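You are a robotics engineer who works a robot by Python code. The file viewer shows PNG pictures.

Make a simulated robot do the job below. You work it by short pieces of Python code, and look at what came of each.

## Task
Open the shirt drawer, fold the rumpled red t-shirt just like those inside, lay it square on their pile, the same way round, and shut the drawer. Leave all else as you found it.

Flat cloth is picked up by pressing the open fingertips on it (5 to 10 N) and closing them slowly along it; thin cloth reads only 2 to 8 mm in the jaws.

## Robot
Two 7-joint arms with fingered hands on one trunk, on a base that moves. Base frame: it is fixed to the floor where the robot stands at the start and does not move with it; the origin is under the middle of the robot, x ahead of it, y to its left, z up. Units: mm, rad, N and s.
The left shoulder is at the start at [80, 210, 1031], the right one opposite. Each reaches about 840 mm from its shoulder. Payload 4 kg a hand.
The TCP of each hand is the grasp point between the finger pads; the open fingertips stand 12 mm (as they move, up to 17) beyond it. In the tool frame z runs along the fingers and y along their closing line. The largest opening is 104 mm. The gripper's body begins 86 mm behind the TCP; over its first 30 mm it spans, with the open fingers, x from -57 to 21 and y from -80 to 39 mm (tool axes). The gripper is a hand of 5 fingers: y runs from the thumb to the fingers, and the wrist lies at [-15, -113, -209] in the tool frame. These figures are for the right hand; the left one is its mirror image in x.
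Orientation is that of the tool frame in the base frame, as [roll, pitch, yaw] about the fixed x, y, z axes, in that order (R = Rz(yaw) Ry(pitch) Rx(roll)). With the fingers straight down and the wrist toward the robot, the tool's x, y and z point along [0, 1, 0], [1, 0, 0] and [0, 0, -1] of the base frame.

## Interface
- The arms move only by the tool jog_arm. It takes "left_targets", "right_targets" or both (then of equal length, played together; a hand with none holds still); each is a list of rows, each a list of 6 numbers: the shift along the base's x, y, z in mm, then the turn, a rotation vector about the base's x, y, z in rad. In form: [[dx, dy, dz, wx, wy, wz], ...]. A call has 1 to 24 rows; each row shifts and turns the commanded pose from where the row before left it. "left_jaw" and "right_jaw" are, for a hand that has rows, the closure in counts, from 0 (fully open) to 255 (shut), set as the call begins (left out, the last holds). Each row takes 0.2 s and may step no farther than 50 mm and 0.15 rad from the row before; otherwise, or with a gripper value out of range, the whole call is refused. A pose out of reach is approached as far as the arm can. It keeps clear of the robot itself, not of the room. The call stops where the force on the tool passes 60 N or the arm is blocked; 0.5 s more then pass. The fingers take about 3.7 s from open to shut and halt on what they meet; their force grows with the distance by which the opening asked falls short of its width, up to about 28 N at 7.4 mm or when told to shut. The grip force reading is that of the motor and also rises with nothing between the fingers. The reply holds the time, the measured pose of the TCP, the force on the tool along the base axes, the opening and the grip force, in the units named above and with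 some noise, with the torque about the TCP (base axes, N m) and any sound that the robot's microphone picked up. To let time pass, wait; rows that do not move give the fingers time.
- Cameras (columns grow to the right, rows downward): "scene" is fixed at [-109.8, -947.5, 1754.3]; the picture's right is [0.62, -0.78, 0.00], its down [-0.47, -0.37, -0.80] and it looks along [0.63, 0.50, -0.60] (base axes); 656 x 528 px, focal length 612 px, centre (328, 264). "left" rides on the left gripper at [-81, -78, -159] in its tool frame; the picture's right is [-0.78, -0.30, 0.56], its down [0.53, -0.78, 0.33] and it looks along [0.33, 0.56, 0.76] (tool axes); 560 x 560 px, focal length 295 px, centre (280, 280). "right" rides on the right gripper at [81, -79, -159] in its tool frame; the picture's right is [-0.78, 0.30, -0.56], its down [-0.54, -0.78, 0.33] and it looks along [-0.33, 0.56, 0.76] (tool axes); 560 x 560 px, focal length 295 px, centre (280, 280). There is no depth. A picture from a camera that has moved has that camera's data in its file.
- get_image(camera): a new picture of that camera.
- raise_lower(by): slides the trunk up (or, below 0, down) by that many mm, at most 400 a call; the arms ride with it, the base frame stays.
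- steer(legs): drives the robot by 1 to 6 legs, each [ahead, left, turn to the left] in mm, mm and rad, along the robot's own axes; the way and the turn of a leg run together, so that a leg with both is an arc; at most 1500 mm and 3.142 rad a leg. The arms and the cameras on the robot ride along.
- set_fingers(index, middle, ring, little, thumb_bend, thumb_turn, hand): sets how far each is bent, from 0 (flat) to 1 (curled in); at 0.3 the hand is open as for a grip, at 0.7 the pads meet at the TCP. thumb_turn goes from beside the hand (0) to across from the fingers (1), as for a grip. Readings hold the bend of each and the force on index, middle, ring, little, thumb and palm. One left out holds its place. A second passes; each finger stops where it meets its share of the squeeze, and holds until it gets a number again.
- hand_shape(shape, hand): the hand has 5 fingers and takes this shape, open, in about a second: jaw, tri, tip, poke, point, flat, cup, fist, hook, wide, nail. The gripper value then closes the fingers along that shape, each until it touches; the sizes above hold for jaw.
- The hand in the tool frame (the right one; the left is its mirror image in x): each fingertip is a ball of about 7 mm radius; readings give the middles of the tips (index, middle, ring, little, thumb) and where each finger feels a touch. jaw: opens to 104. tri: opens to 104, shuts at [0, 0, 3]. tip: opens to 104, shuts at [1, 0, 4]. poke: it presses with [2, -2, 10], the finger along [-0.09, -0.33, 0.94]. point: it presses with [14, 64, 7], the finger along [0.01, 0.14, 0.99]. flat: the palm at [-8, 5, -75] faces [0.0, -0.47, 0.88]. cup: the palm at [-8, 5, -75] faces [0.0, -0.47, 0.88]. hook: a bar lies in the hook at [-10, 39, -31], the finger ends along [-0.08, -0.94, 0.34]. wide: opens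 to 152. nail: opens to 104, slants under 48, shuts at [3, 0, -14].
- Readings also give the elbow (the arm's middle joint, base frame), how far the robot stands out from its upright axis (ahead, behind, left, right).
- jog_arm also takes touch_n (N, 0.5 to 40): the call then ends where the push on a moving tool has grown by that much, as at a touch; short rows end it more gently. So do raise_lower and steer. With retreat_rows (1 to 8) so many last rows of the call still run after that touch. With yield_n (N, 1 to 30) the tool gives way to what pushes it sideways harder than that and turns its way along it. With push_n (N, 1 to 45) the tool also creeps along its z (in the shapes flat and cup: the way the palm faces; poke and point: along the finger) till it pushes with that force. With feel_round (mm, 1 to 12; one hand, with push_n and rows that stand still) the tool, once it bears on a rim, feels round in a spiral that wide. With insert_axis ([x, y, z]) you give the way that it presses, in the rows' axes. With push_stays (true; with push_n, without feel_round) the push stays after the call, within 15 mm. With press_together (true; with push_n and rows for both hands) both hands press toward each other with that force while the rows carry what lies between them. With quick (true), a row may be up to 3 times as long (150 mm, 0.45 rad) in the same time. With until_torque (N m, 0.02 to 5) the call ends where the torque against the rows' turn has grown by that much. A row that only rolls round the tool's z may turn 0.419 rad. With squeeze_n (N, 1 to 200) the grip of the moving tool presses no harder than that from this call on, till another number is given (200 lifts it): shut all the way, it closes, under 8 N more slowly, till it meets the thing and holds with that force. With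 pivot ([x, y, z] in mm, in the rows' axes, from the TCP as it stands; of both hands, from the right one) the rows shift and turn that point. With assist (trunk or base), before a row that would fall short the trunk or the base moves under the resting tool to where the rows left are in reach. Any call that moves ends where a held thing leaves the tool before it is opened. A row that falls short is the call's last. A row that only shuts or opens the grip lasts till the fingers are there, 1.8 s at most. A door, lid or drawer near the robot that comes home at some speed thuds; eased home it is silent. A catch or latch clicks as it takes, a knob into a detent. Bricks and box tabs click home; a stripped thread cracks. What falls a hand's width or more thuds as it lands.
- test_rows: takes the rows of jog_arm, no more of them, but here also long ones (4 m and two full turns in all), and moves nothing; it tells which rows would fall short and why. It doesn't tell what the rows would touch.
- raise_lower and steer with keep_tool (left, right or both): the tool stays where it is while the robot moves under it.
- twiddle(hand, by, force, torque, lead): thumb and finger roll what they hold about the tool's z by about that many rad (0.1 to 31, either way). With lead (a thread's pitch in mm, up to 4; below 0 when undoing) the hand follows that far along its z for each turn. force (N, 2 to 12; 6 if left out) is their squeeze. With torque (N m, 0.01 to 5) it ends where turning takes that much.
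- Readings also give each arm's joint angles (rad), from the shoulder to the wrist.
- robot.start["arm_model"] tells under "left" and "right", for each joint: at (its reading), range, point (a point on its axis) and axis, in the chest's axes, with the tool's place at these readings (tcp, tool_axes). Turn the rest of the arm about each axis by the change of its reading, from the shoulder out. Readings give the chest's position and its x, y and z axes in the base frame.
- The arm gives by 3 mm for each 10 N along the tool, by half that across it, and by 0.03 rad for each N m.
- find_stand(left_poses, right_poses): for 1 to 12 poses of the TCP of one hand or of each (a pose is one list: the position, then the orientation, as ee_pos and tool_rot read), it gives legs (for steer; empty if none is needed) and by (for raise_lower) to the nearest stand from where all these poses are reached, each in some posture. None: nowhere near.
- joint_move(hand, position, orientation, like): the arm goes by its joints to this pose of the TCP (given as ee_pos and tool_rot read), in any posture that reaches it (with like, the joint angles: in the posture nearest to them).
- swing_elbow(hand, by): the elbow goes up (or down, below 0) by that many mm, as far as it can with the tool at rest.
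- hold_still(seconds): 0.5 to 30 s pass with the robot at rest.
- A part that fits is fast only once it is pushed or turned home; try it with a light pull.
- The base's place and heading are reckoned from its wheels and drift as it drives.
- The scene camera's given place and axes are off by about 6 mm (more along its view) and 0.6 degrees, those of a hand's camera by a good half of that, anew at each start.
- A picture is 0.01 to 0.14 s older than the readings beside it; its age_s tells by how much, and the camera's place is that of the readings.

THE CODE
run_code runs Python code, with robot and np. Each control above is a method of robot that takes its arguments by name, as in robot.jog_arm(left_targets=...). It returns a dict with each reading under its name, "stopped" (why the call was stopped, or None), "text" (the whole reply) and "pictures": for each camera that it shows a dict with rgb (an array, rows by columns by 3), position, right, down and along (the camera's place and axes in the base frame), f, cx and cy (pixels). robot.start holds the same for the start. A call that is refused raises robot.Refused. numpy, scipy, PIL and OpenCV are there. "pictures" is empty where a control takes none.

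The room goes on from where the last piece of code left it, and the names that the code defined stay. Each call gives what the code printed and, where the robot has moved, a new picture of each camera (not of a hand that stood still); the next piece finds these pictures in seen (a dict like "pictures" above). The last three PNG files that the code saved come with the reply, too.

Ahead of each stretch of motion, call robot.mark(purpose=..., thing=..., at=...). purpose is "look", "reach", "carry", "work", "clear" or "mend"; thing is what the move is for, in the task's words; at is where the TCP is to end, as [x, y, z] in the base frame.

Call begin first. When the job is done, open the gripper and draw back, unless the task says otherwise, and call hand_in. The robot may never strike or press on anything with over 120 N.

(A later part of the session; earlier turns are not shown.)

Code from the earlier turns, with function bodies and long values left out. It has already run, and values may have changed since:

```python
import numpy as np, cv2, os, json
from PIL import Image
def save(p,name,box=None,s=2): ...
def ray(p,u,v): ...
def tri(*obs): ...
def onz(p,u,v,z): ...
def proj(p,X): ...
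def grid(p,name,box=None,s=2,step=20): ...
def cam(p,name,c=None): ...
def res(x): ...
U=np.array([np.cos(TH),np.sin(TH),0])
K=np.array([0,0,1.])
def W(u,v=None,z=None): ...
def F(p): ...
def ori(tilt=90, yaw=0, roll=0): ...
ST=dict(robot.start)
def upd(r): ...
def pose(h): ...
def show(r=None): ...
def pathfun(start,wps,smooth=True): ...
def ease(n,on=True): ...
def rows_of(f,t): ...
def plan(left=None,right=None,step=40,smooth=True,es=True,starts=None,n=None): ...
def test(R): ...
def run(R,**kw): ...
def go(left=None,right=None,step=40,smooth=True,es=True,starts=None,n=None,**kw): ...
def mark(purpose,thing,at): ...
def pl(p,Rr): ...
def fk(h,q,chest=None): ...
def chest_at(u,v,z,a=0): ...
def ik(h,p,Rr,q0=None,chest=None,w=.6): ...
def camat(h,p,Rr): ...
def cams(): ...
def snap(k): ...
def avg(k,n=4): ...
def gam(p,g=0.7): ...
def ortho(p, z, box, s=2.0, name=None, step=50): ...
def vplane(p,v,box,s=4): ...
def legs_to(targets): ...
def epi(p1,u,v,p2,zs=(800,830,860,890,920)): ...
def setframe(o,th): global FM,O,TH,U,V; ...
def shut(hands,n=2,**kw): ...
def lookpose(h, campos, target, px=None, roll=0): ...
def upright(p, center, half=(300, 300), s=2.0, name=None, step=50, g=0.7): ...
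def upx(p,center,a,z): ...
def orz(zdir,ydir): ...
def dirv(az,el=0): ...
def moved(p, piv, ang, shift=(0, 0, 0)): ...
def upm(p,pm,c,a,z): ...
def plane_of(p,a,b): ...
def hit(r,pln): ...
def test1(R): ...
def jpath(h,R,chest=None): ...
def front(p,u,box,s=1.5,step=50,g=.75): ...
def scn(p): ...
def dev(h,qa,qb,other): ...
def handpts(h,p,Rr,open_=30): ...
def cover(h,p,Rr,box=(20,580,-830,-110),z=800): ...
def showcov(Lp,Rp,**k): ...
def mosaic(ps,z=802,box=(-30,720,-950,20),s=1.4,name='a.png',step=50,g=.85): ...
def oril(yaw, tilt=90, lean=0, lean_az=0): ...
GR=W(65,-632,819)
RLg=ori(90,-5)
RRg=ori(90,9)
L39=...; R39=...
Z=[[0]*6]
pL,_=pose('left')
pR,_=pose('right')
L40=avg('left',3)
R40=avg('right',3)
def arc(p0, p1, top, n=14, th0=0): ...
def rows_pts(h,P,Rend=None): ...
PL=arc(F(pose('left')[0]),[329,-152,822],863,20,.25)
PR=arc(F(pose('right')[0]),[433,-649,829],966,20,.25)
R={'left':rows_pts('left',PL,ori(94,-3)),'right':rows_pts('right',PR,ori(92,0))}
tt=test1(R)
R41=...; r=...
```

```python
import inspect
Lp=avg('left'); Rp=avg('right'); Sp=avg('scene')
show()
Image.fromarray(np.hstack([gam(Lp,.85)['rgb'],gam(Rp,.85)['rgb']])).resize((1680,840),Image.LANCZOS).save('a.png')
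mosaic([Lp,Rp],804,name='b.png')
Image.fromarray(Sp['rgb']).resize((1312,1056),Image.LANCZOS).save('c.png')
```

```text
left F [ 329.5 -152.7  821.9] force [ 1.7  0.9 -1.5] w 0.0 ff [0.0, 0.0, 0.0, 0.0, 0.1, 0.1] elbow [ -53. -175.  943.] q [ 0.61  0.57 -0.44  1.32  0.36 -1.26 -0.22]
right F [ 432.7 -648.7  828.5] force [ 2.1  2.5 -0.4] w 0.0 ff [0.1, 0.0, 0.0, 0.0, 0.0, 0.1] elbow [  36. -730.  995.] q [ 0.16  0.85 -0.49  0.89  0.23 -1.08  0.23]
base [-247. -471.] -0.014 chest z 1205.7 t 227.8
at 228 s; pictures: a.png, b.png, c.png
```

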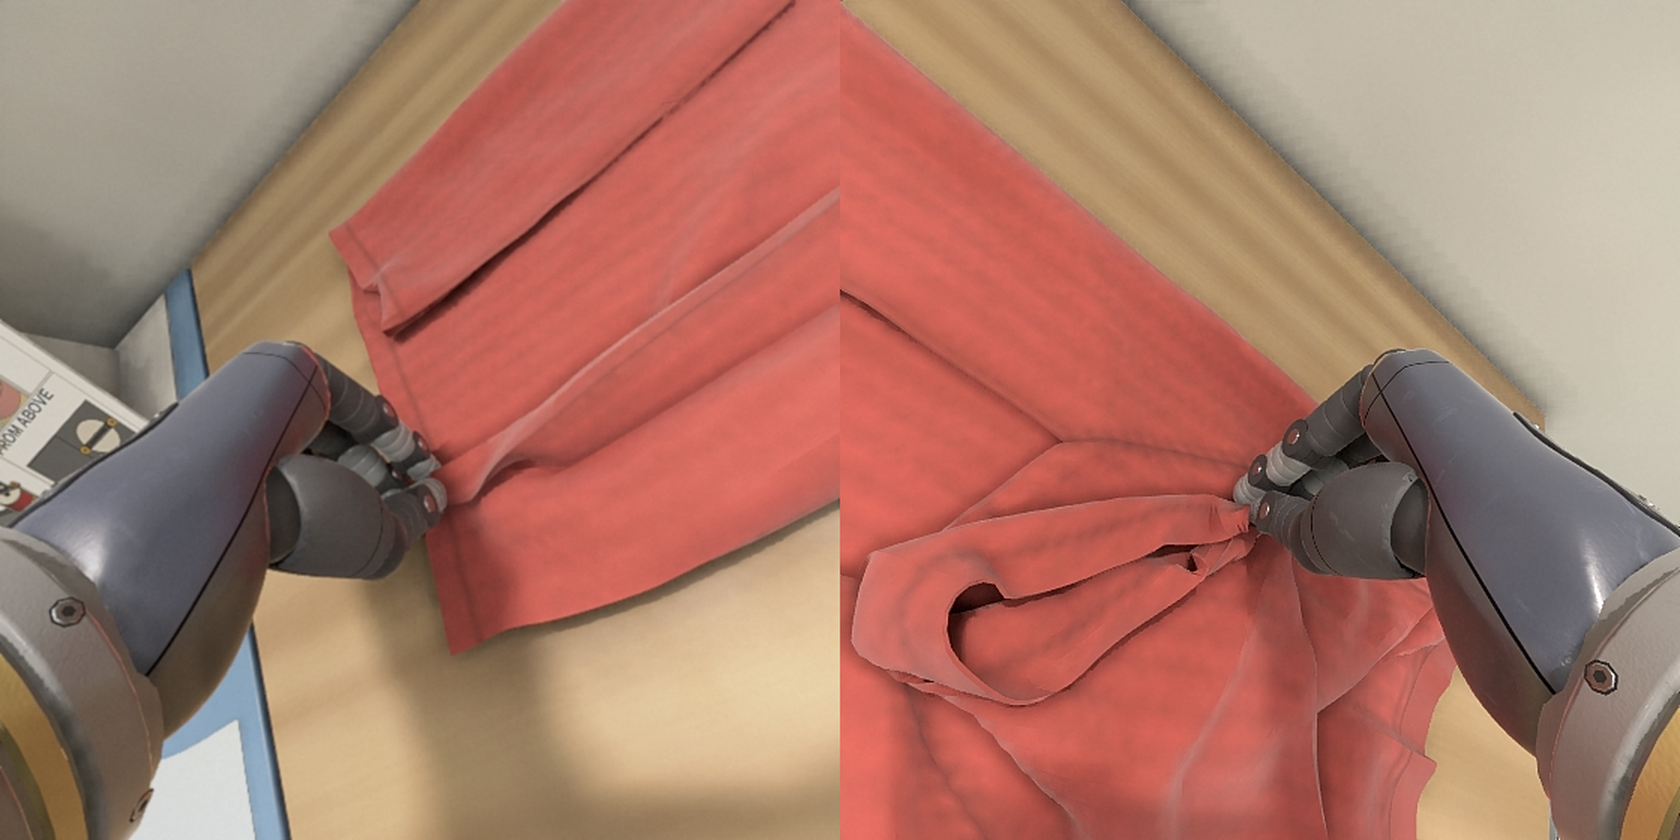

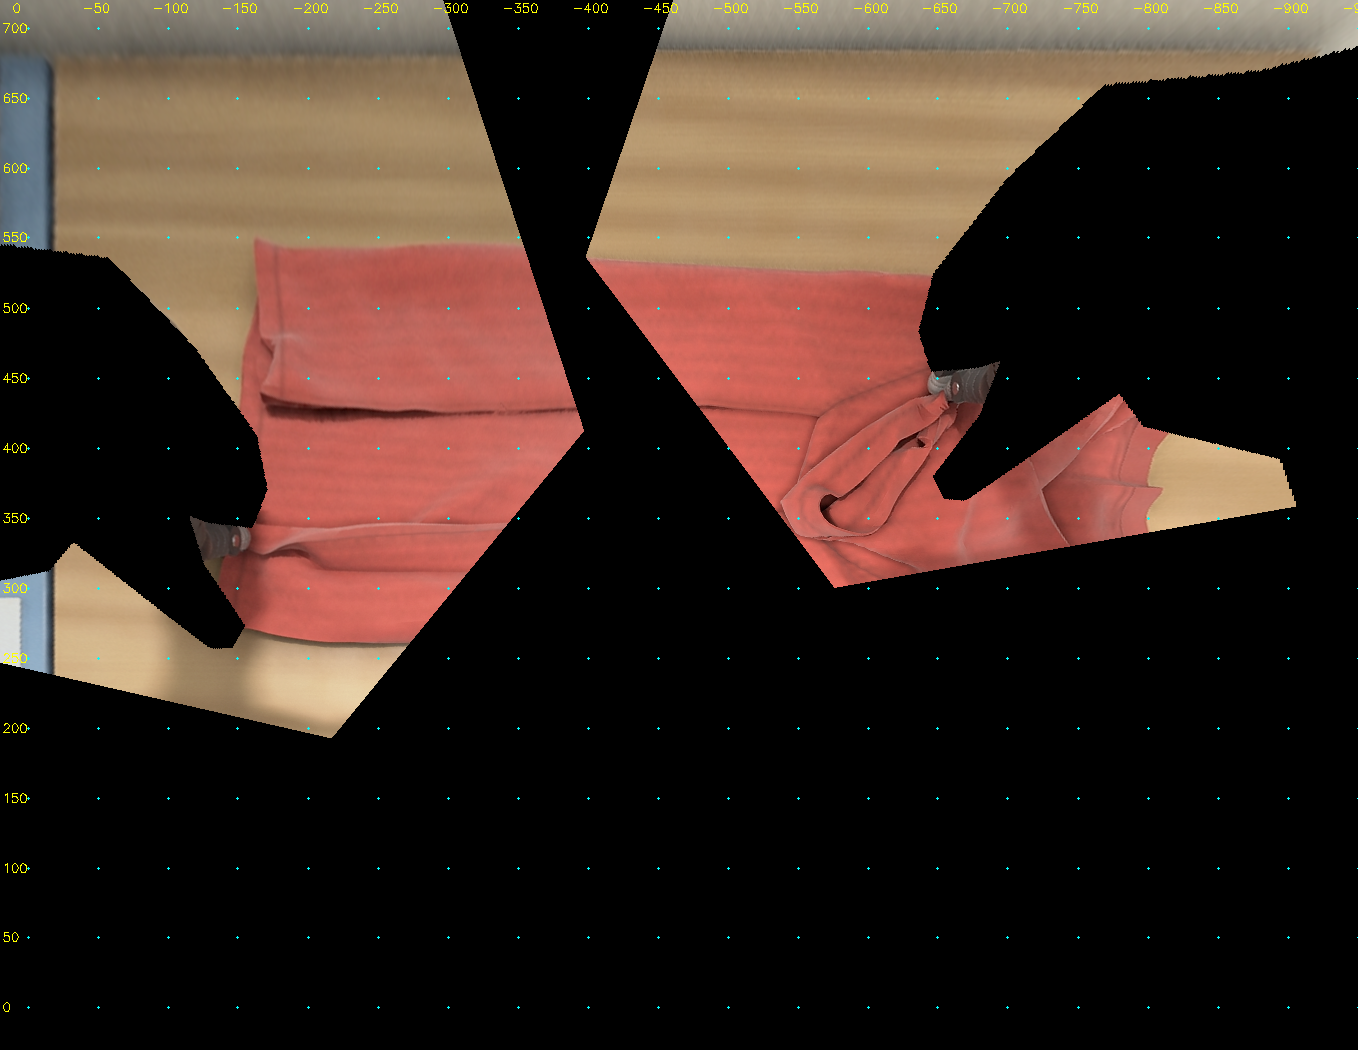

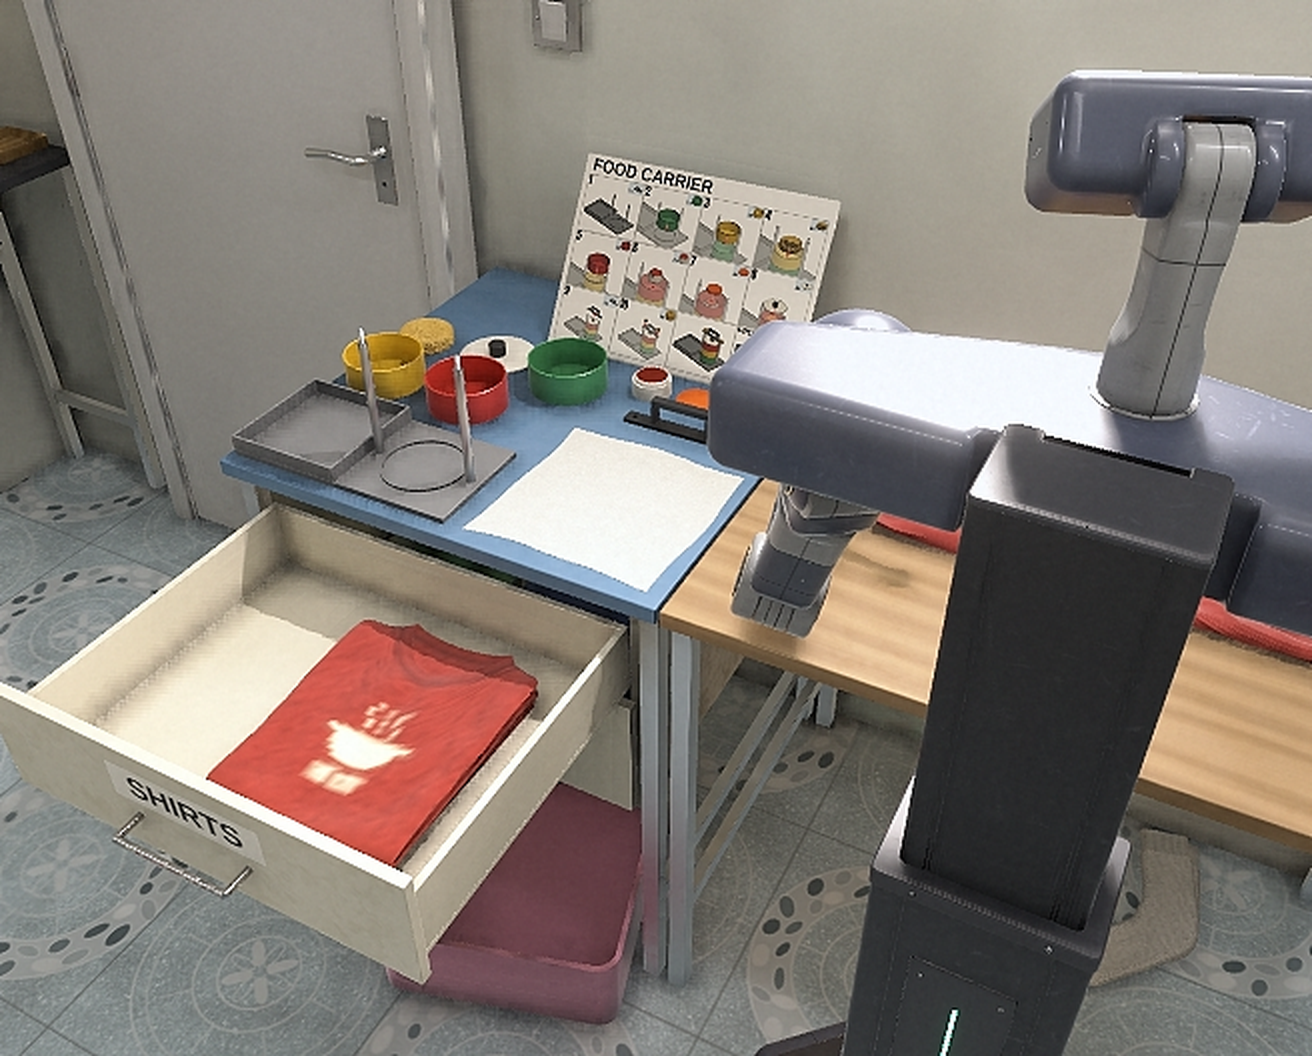

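```python
mark('clear','red t-shirt',W(352,-152.7,822))
pl,Rl=pose('left'); pr,Rr=pose('right')
dl=(W(352,-152.7,822)-pl)/5
r=upd(robot.jog_arm(left_targets=[list(dl)+[0,0,0]]*5,right_targets=[[0,0,0,0,0,0]]*5,left_jaw=175,right_jaw=165))
show(r)
Lp=avg('left'); Rp=avg('right')
Image.fromarray(np.hstack([gam(Lp,.85)['rgb'],gam(Rp,.85)['rgb']])).resize((1680,840),Image.LANCZOS).save('a.png')
```

```text
stopped: None
left F [ 352.2 -152.8  821.8] force [ 1.  -0.6 -0.3] w 32.4 ff [0.0, 0.0, 0.0, 0.1, 0.0, 0.0] elbow [ -34. -170.  954.] q [ 0.57  0.64 -0.43  1.21  0.37 -1.23 -0.2 ]
right F [ 432.8 -648.5  829.2] force [ 1.5  2.7 -0.9] w 36.7 ff [0.0, 0.0, 0.0, 0.1, 0.0, 0.1] elbow [  36. -730.  995.] q [ 0.16  0.85 -0.49  0.9   0.23 -1.08  0.23]
base [-247. -471.] -0.014 chest z 1205.7 t 229.8
at 230 s; pictures: scene, right, left, a.png
```

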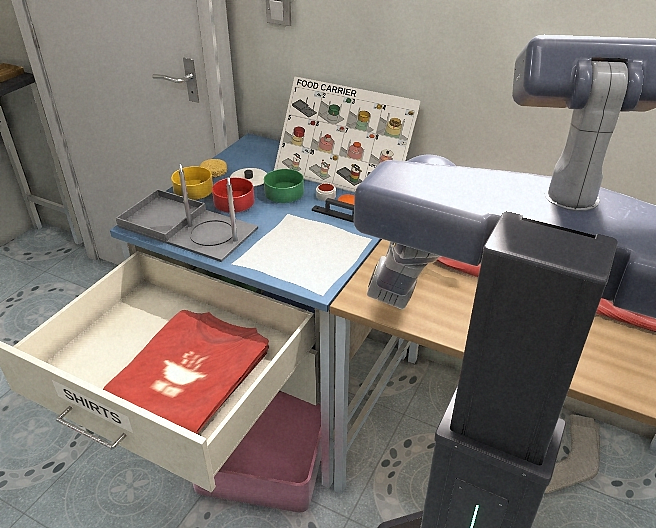

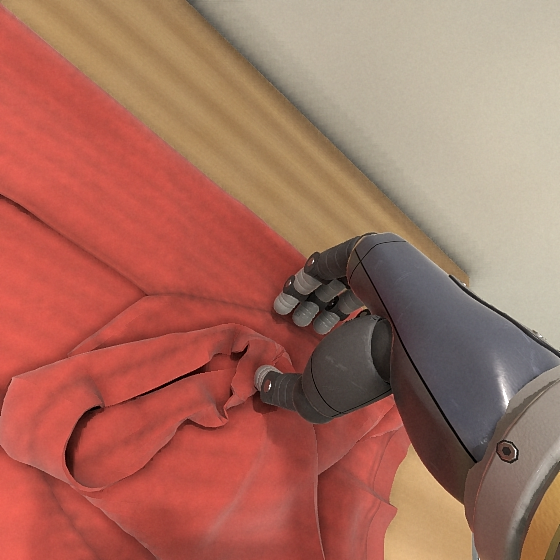

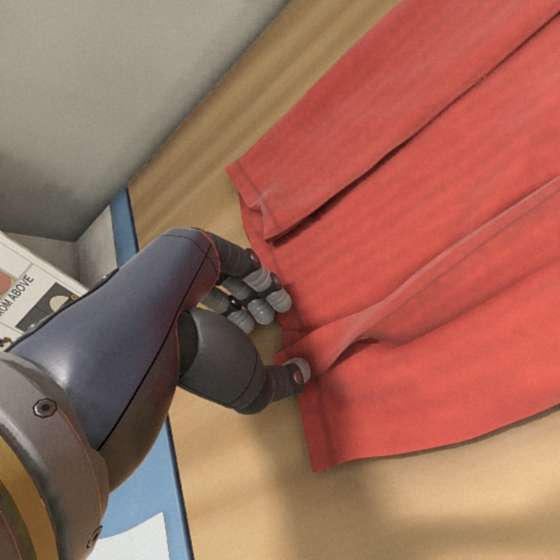

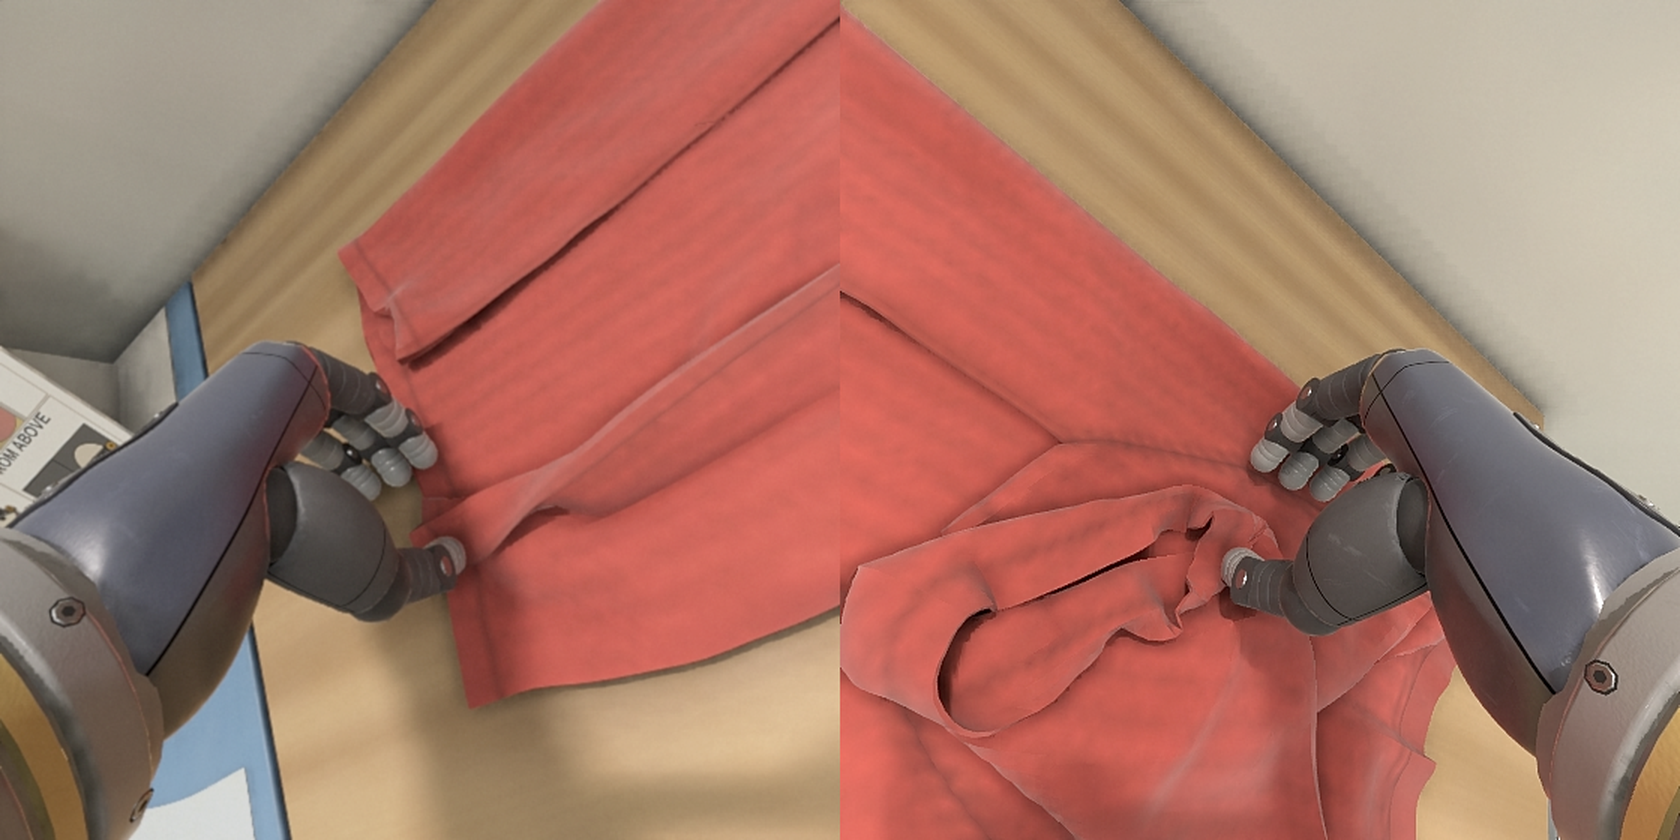

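```python
print(ST['stands out'],ST['trunk travel left (down, up)'])
R=plan(left=[(W(345,-150,870),ori(94,-3)),(W(300,-170,960),ori(97,-12,-8))],
       right=[(W(430,-650,880),ori(92,0)),(W(360,-690,1000),ori(97,12,8))],step=35)
r=test(R)
for h,pp,rr in(('left',W(300,-170,960),ori(97,-12,-8)),('right',W(360,-690,1000),ori(97,12,8))):
    print(h,[np.round(x,2) for x in ik(h,pp,rr)])
```

```text
[750.0, 270.0, 390.0, 320.0] [-581.0, 259.0]
every row is in reach
left fingertips at the last pose, as now bent (base frame): [[1095.0, -388.0, 954.0], [1096.0, -371.0, 952.0], [1097.0, -355.0, 953.0], [1100.0, -338.0, 963.0], [1047.0, -379.0, 960.0]]
right fingertips at the last pose, as now bent (base frame): [[1243.0, -866.0, 994.0], [1250.0, -882.0, 991.0], [1258.0, -897.0, 993.0], [1267.0, -911.0, 1002.0], [1199.0, -892.0, 1000.0]]
left [array([ 0.63,  0.81, -0.36,  1.45,  0.63, -1.74, -0.22]), np.float64(0.0), array([[ 628.98, -556.04, 1275.67],
       [ 628.95, -556.03, 1205.67],
       [ 674.52, -509.5 , 1143.6 ],
       [ 766.91, -405.3 ,  985.15],
       [ 831.4 , -388.53, 1057.04],
       [ 986.31, -332.33, 1177.24],
       [1021.01, -341.82, 1117.24]])]
right [array([ 0.36,  1.  , -0.37,  1.26,  0.58, -1.68, -0.03]), np.float64(0.0), array([[  699.7 ,  -970.03,  1275.74],
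       [  699.67,  -970.09,  1205.73],
       [  774.06,  -984.3 ,  1157.06],
       [  936.28, -1022.91,  1027.94],
       [  999.62,  -998.62,  1098.74],
       [ 1160.38,  -956.84,  1217.25],
       [ 1189.5 ,  -935.86,  1157.2 ]])]
at 230 s; pictures: scene
```

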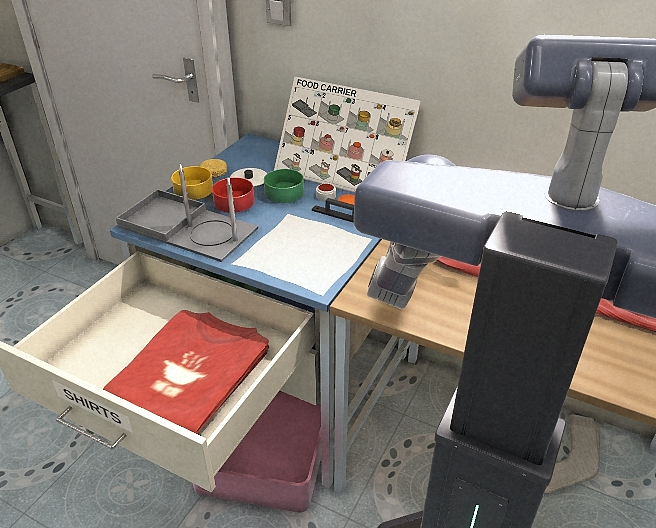

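```python
bx=(220,560,-850,-110)
for Lq,Rq in [((W(300,-170,930),ori(94,-8,-4)),(W(380,-690,980),ori(95,6,6))),
              ((W(300,-150,920),ori(94,-3,0)),(W(400,-660,980),ori(92,0,0))),
              ((W(300,-150,920),ori(94,-3,0)),(W(430,-650,1000),ori(97,0,0))),
              ((W(300,-150,920),ori(94,-3,0)),(W(400,-720,980),ori(95,0,0)))]:
    showcov(Lq,Rq,box=bx); print()
```

```text
.LLLLLBBBBBBBBBRRRRR.....
.LLLLLLBBBBBBBBRRRRR.....
..LLLLLLBBBBBBBBRRRRR..R.
..LLLLLLLLBBBBBRRRRRRRR..
..LLLLLLLLLBBBRRRRRRRRR..
LLLLLLLLLLLLRRRRRRRRRR...
LLLLLLLLLLL..RRRRRRRRR.RR
.LLLLLLLLL.....RRRRRRRRRR
.LLLLLLL........RRRRRRRR.

LLLLLLLLBBBBRRRRRRRR.....
LLLLLLLLLBBBRRRRRRRRR....
.LLLLLLLLLBBBRRRRRRRRRRR.
.LLLLLLLLLLBRRRRRRRRRRR..
.LLLLLLLLLL.RRRRRRRRRR...
LLLLLLLLLL...RRRRRRRR...R
LLLLLLLLL.....RRRRRRRRRRR
LLLLLLLL.......RRRRRRRRRR
LLLLLLL.........RRRRR....

LLLLLLLLBBBBRRRRRRRR.....
LLLLLLLLLBBBRRRRRRRRRRRR.
.LLLLLLLLLBBBRRRRRRRRRR..
.LLLLLLLLLLBRRRRRRRRRRR..
.LLLLLLLLLL.RRRRRRRRRR...
LLLLLLLLLL...RRRRRRRR..RR
LLLLLLLLL.....RRRRRRRRRRR
LLLLLLLL.......RRRRRRRRRR
LLLLLLL.........RRRR.....

LLLLLLLLLLBBRRRRRRRRRR...
LLLLLLLLLLLBRRRRRRRRRRR..
.LLLLLLLLLLLBRRRRRRRRRRRR
.LLLLLLLLLLL.RRRRRRRRRRRR
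.LLLLLLLLLL...RRRRRRRRRR.
LLLLLLLLLL.....RRRRRRRR..
LLLLLLLLL.......RRRRRRRRR
LLLLLLLL.........RRRRRRRR
LLLLLLL...........RRRRRRR
at 230 s; pictures: none, as the robot has not moved
```

```python
mark('clear','red t-shirt',W(410,-690,975))
r=go(left=[(W(345,-150,865),ori(94,-3)),(W(305,-145,915),ori(94,-3))],
       right=[(W(432,-652,880),ori(92,0)),(W(410,-690,975),ori(95,0,0))],step=35)
show(r)
Lp=avg('left'); Rp=avg('right'); L20,R20=Lp,Rp
Image.fromarray(np.hstack([gam(Lp,.85)['rgb'],gam(Rp,.85)['rgb']])).resize((1680,840),Image.LANCZOS).save('a.png')
mosaic([Lp,Rp],804,box=(150,650,-900,-80),s=1.8,name='b.png');
```

```text
stopped: None
left F [ 304.7 -144.5  915.4] force [ 2.3 -0.3 -1.1] w 32.4 ff [0.0, 0.1, 0.0, 0.0, 0.0, 0.0] elbow [ -39. -155.  958.] q [ 0.66  0.66 -0.42  1.53  0.41 -1.56 -0.16]
right F [ 410.2 -690.4  974.5] force [ 0.4  2.5 -0.5] w 36.7 ff [0.0, 0.1, 0.0, 0.0, 0.0, 0.0] elbow [  62. -756. 1033.] q [ 0.26  1.02 -0.42  1.13  0.32 -1.52  0.15]
base [-247. -471.] -0.014 chest z 1205.4 t 231.5
at 231 s; pictures: scene, right, left, a.png, b.png
```

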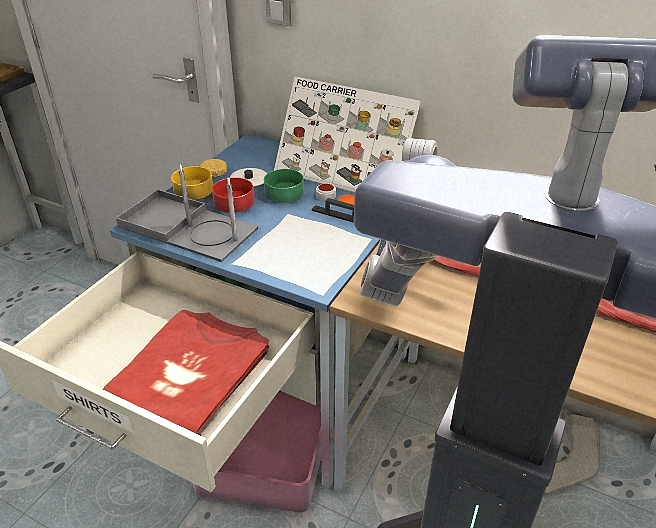

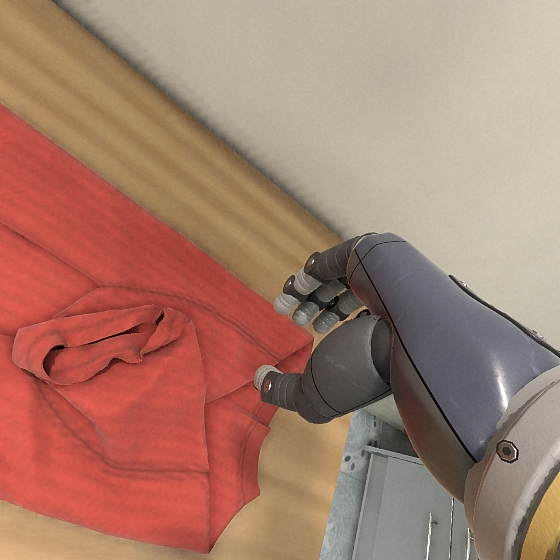

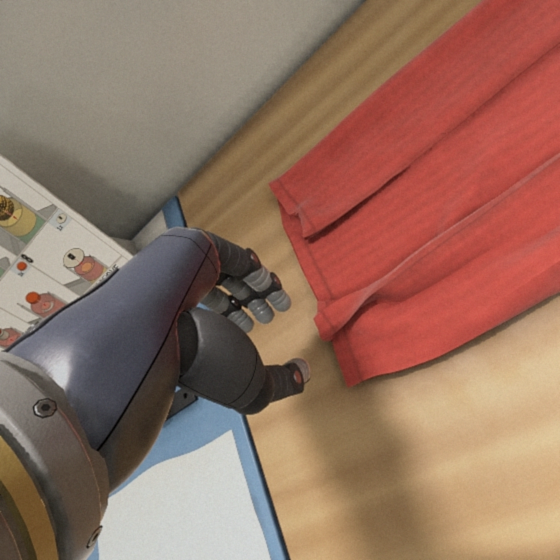

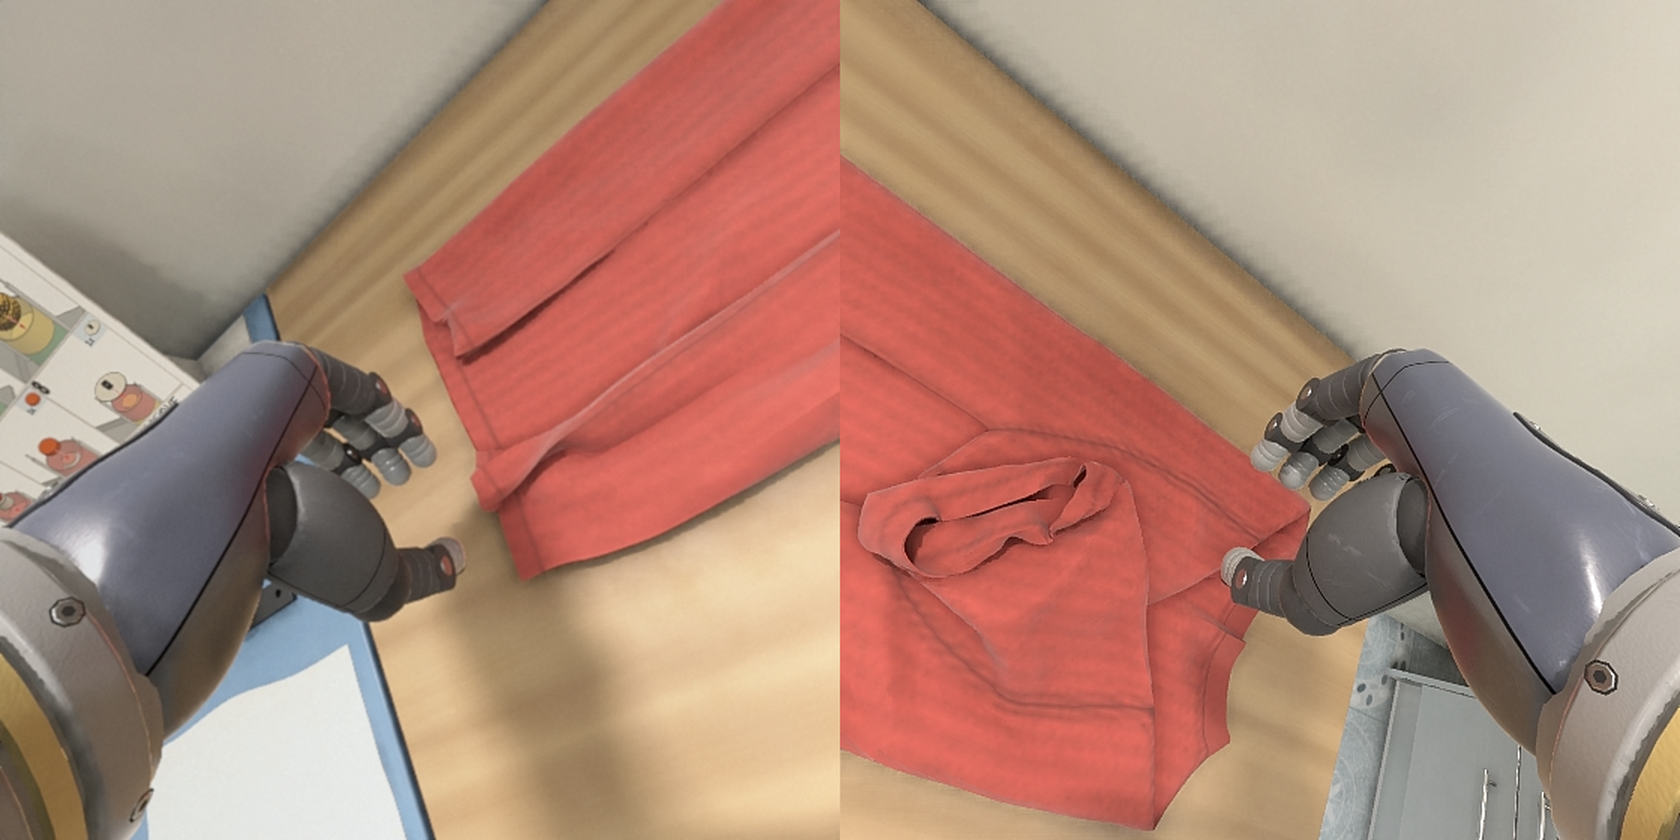

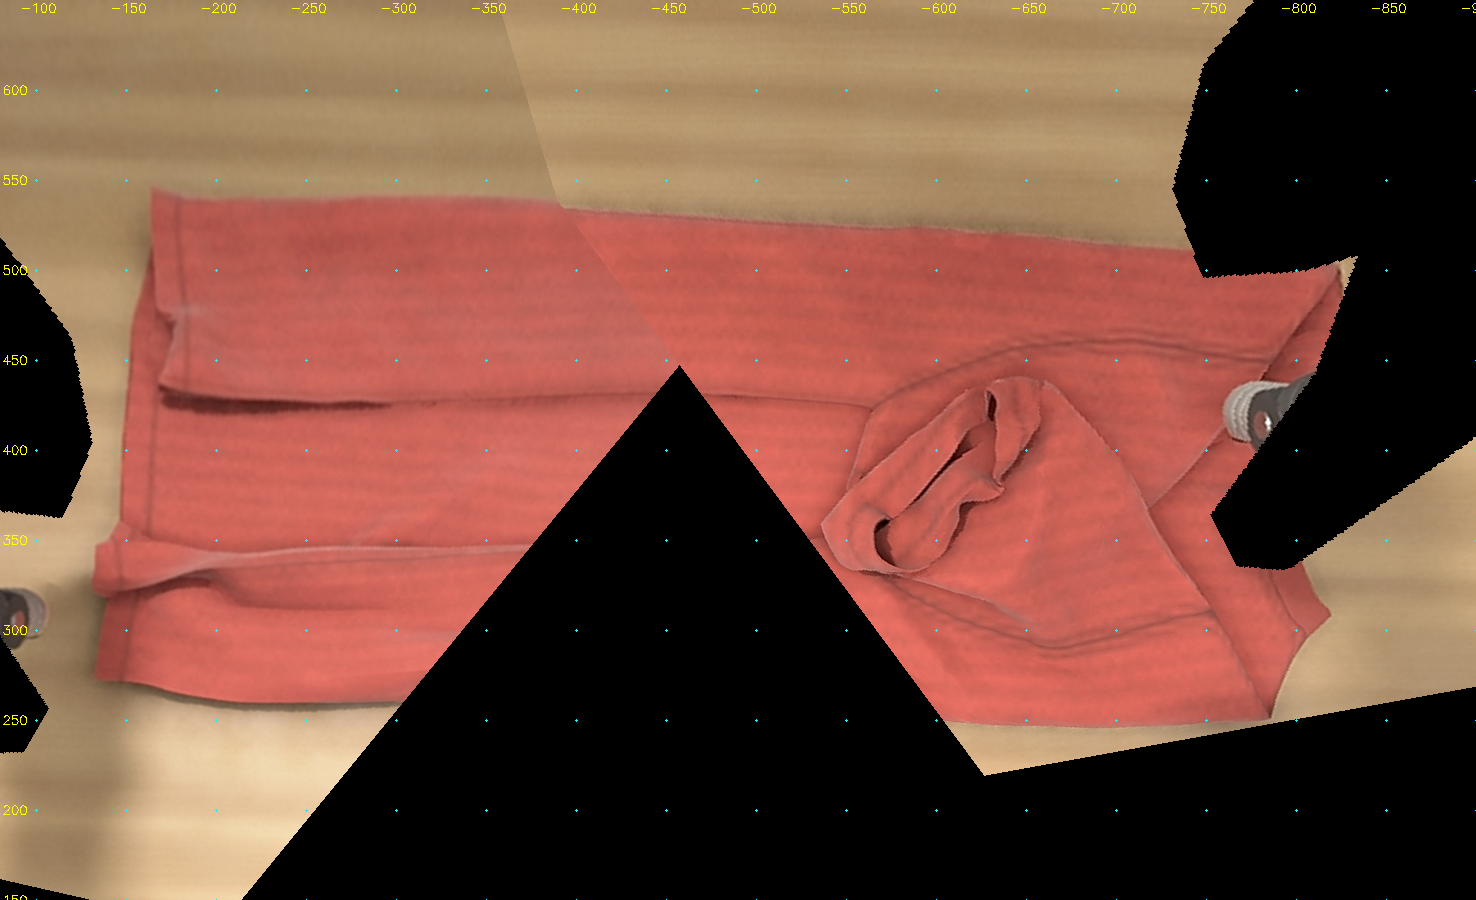

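```python
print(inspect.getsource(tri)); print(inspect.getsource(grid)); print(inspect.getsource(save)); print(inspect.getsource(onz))
im=Image.fromarray(gam(R20,.85)['rgb'][260:440,0:240]).resize((1440,1080),Image.LANCZOS); im.save('a.png')
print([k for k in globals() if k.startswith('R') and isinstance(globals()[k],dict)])
```

```text
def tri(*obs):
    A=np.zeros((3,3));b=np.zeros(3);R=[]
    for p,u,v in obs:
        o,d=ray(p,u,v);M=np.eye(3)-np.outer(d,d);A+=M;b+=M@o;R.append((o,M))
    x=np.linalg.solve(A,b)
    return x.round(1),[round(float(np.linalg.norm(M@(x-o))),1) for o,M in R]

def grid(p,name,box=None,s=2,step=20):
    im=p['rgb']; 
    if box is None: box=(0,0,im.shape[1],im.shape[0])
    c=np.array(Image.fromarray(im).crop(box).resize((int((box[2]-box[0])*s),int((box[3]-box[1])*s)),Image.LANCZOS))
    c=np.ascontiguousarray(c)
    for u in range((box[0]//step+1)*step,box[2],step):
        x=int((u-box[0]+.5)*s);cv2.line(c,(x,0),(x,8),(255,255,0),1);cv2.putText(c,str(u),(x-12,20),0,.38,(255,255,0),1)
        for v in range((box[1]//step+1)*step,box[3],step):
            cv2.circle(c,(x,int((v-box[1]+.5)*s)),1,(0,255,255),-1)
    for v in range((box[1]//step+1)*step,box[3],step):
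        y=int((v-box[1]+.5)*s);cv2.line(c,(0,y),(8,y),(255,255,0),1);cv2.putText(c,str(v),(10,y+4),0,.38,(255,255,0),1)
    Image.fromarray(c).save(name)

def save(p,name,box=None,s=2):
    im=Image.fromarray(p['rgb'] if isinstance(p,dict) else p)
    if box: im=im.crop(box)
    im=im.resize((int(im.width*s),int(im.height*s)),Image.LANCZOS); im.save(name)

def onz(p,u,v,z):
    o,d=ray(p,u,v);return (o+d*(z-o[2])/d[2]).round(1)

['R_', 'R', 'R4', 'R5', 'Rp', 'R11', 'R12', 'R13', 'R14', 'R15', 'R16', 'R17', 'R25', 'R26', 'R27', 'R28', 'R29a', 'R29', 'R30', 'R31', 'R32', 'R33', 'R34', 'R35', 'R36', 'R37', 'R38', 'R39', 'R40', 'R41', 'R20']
at 231 s; pictures: a.png
```

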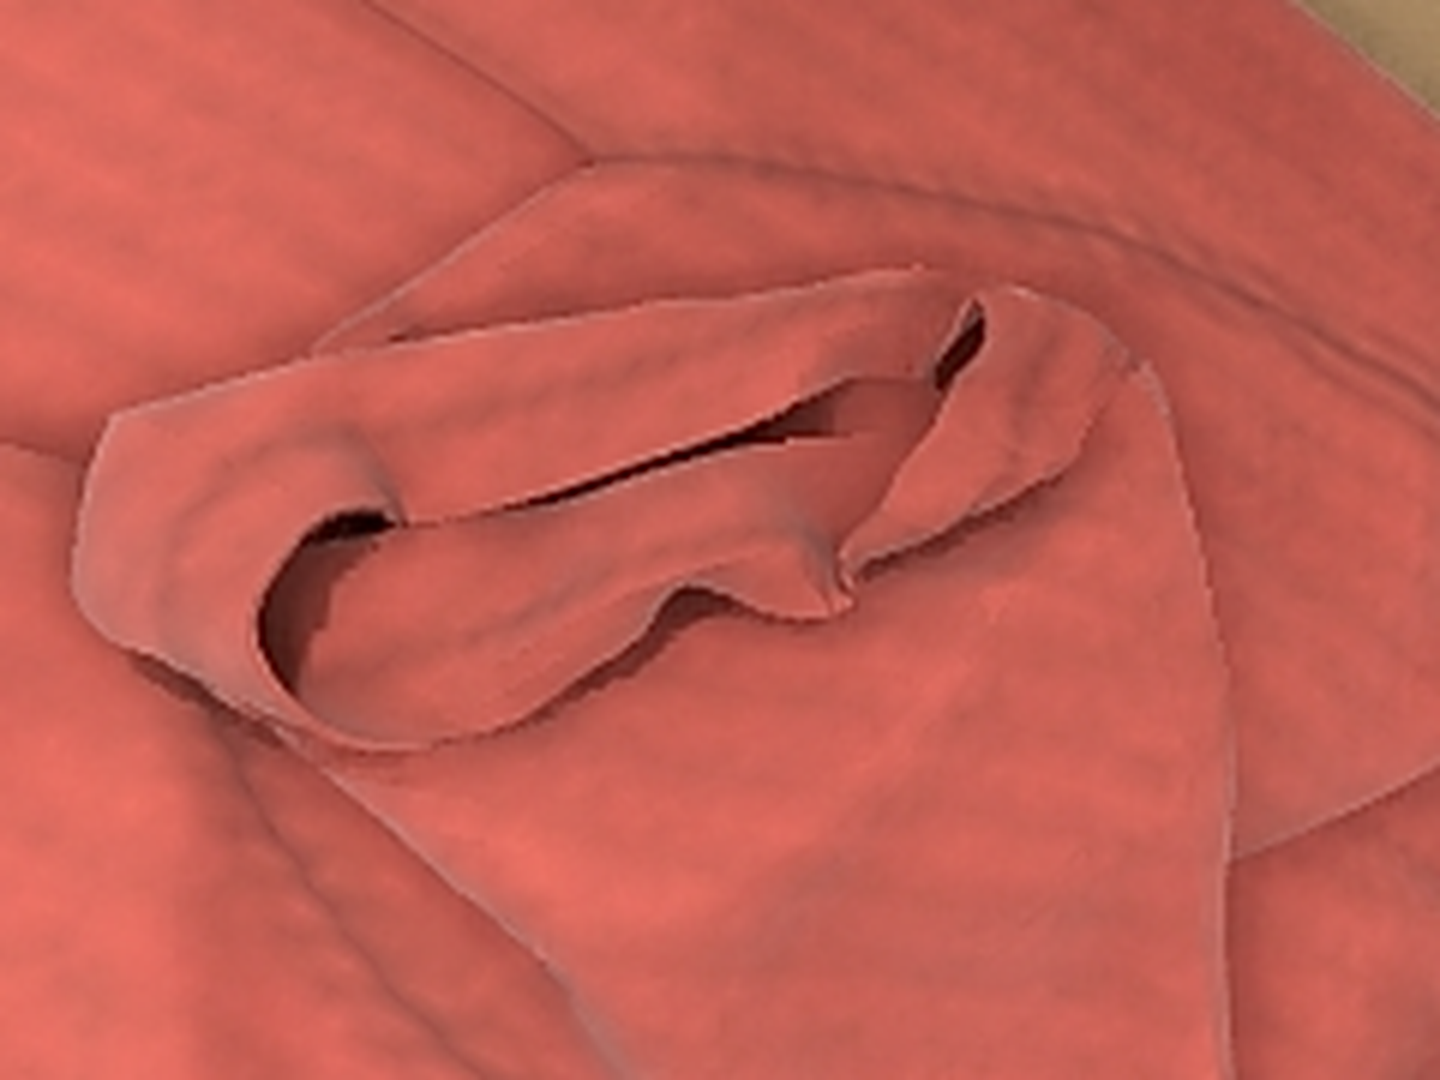

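```python
print(F(R41['position']),F(R20['position']))
grid(gam(R41,.85),'a.png',box=(0,260,320,500),s=4.5,step=20)
grid(gam(R20,.85),'b.png',box=(0,260,240,440),s=6,step=10)
```

```text
[ 360.85711779 -562.36811529  989.60572936] [ 345.48616267 -605.8272837  1139.49287114]
at 231 s; pictures: a.png, b.png
```

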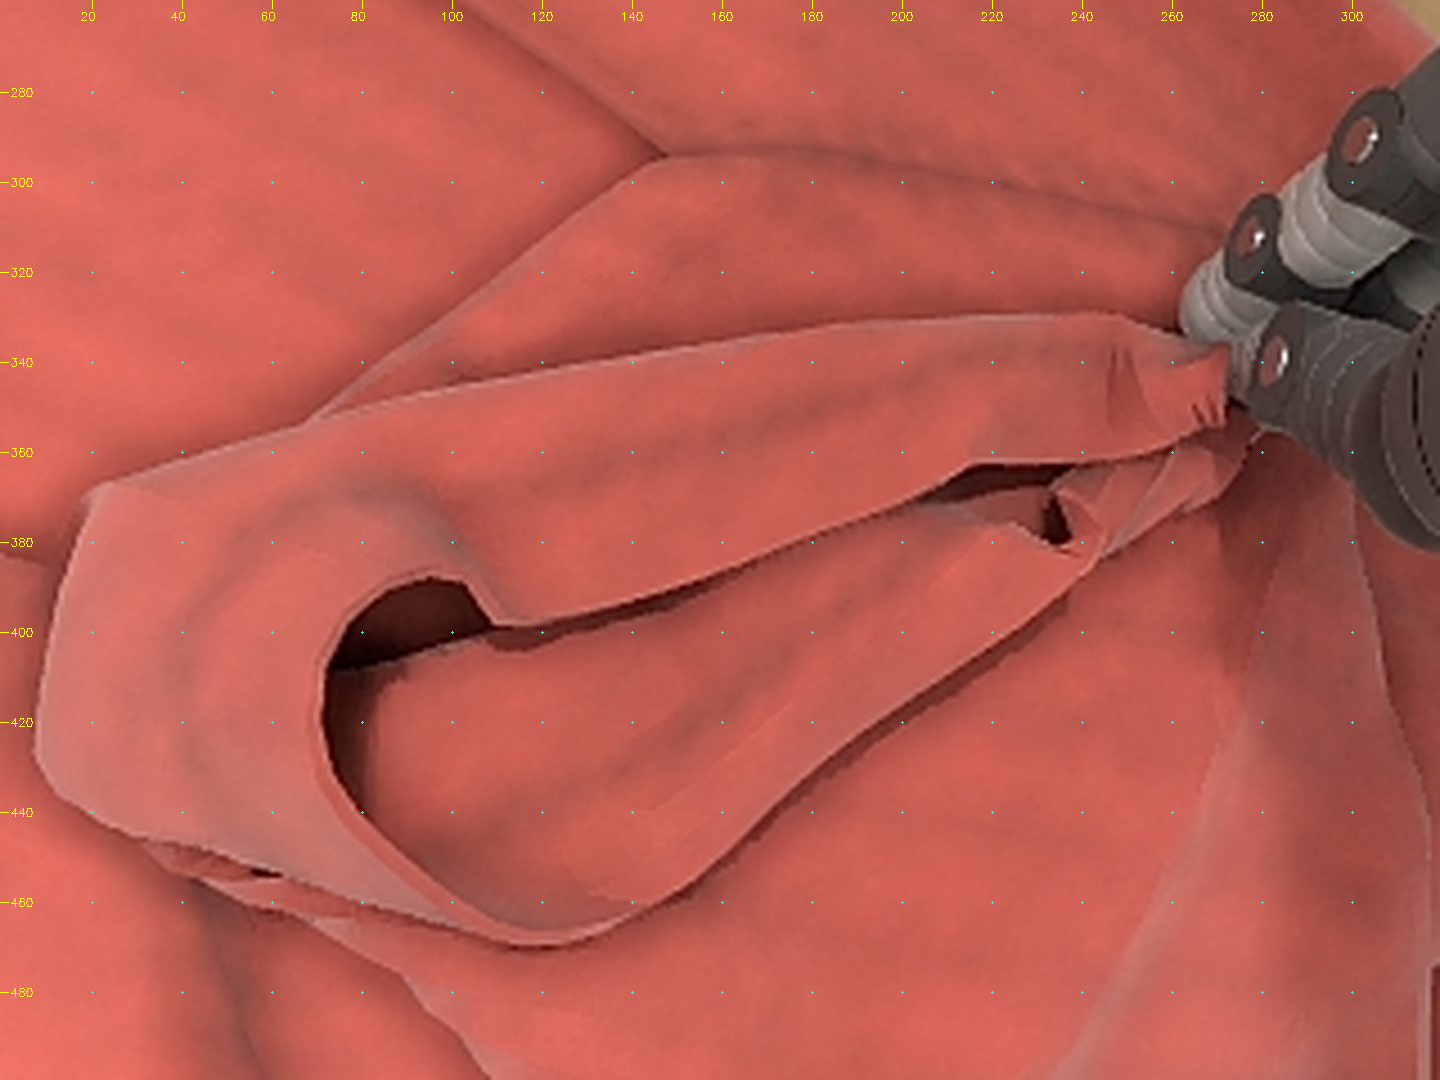

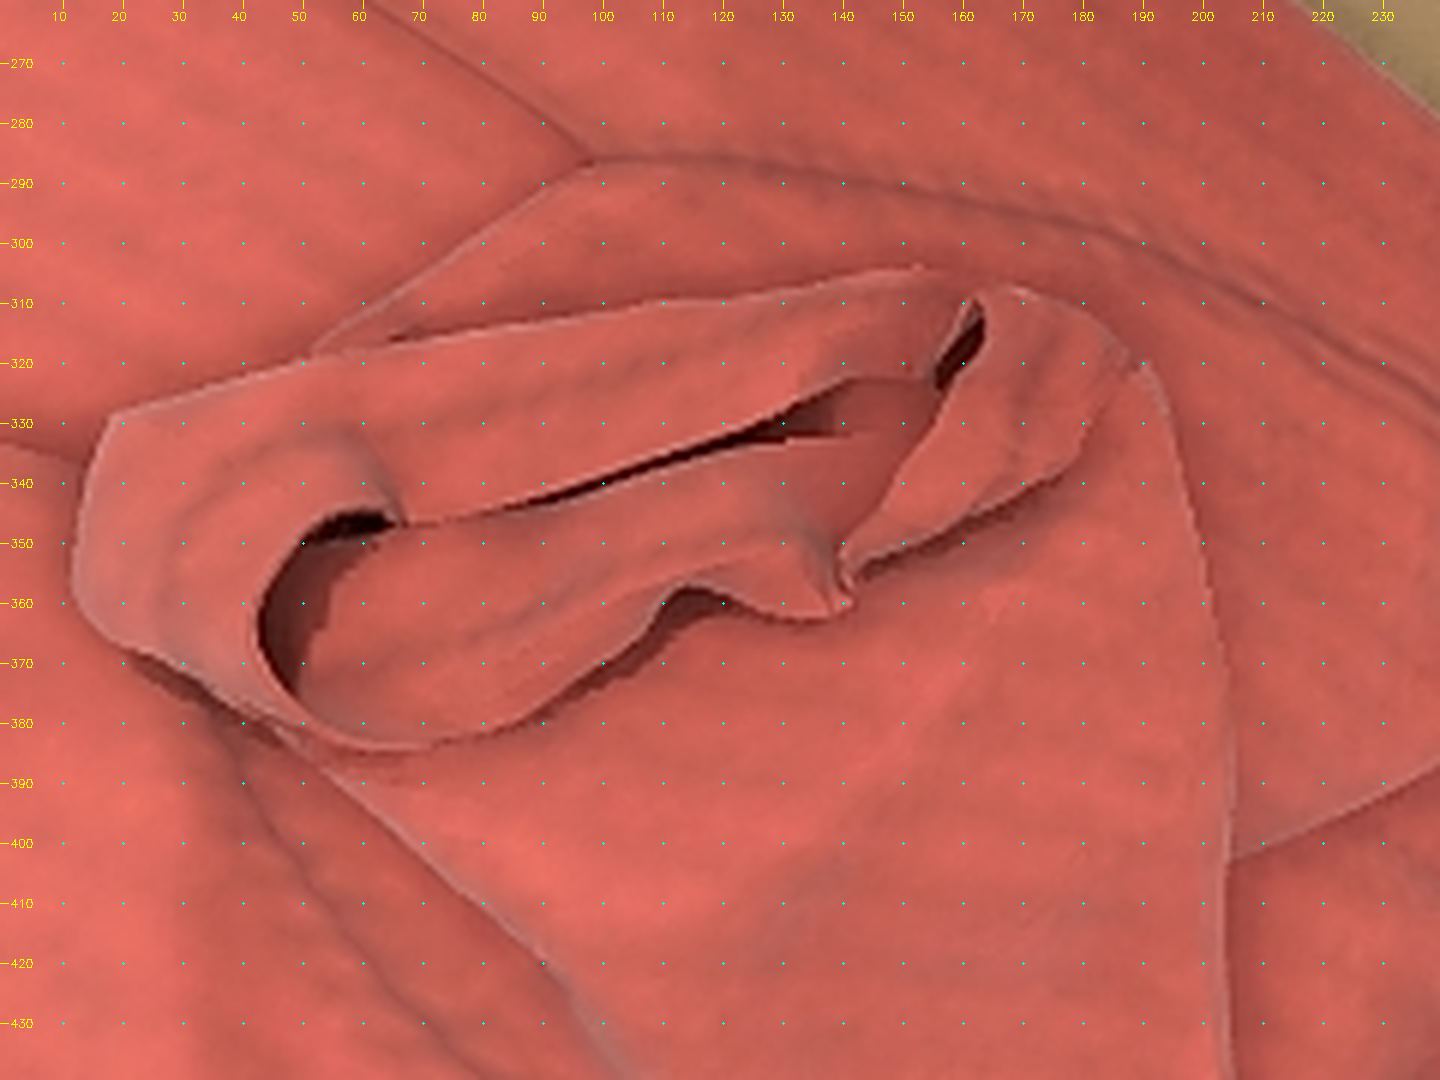

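```python
for nm,a,b in [('armpit far',(147,294),(98,286.5)),('corner1',(20,369),(18.5,329)),('corner2',(8,430),(11.5,357)),('notch',(110,398),(66,346.5)),('rim left',(71,418),(42,364)),('rim bottom',(120,469),(64,384.5)),('rim top',(95,388),(59,344.5))]:
    x,e=tri((R41,*a),(R20,*b)); print(nm,F(x).round(),e)
for nm,b,z in [('top corner',(190,320),815),('top fold',(152,304),818),('crumple',(140,358),820),('wave',(114,357),822),('mid low rim',(100,341),820),('up rim mid',(95,373),818)]:
    print(nm,F(onz(R20,*b,z)).round())
```

```text
armpit far [ 422. -565.  805.] [0.2, 0.2]
corner1 [ 360. -537.  803.] [1.5, 1.5]
corner2 [ 339. -549.  814.] [1.5, 1.5]
notch [ 362. -577.  824.] [1.9, 1.9]
rim left [ 346. -568.  789.] [4.5, 4.5]
rim bottom [ 338. -594.  830.] [3.7, 3.7]
rim top [ 363. -569.  806.] [2.8, 2.8]
top corner [ 435. -658.  815.]
top fold [ 429. -616.  818.]
crumple [ 378. -634.  820.]
wave [ 369. -614.  822.]
mid low rim [ 376. -596.  820.]
up rim mid [ 351. -608.  818.]
at 231 s; pictures: none, as the robot has not moved
```

```python
ims=[globals()[k]['rgb'] for k in ['S1','S2','S11','S20']]
Image.fromarray(np.vstack([np.hstack(ims[:2]),np.hstack(ims[2:])])).save('a.png')
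p=scn(Sp)
# floor plan from the current scene picture
ortho(p,0,(-600,500,-800,500),0.9,'b.png',100);
```

```text
at 231 s; pictures: a.png, b.png
```

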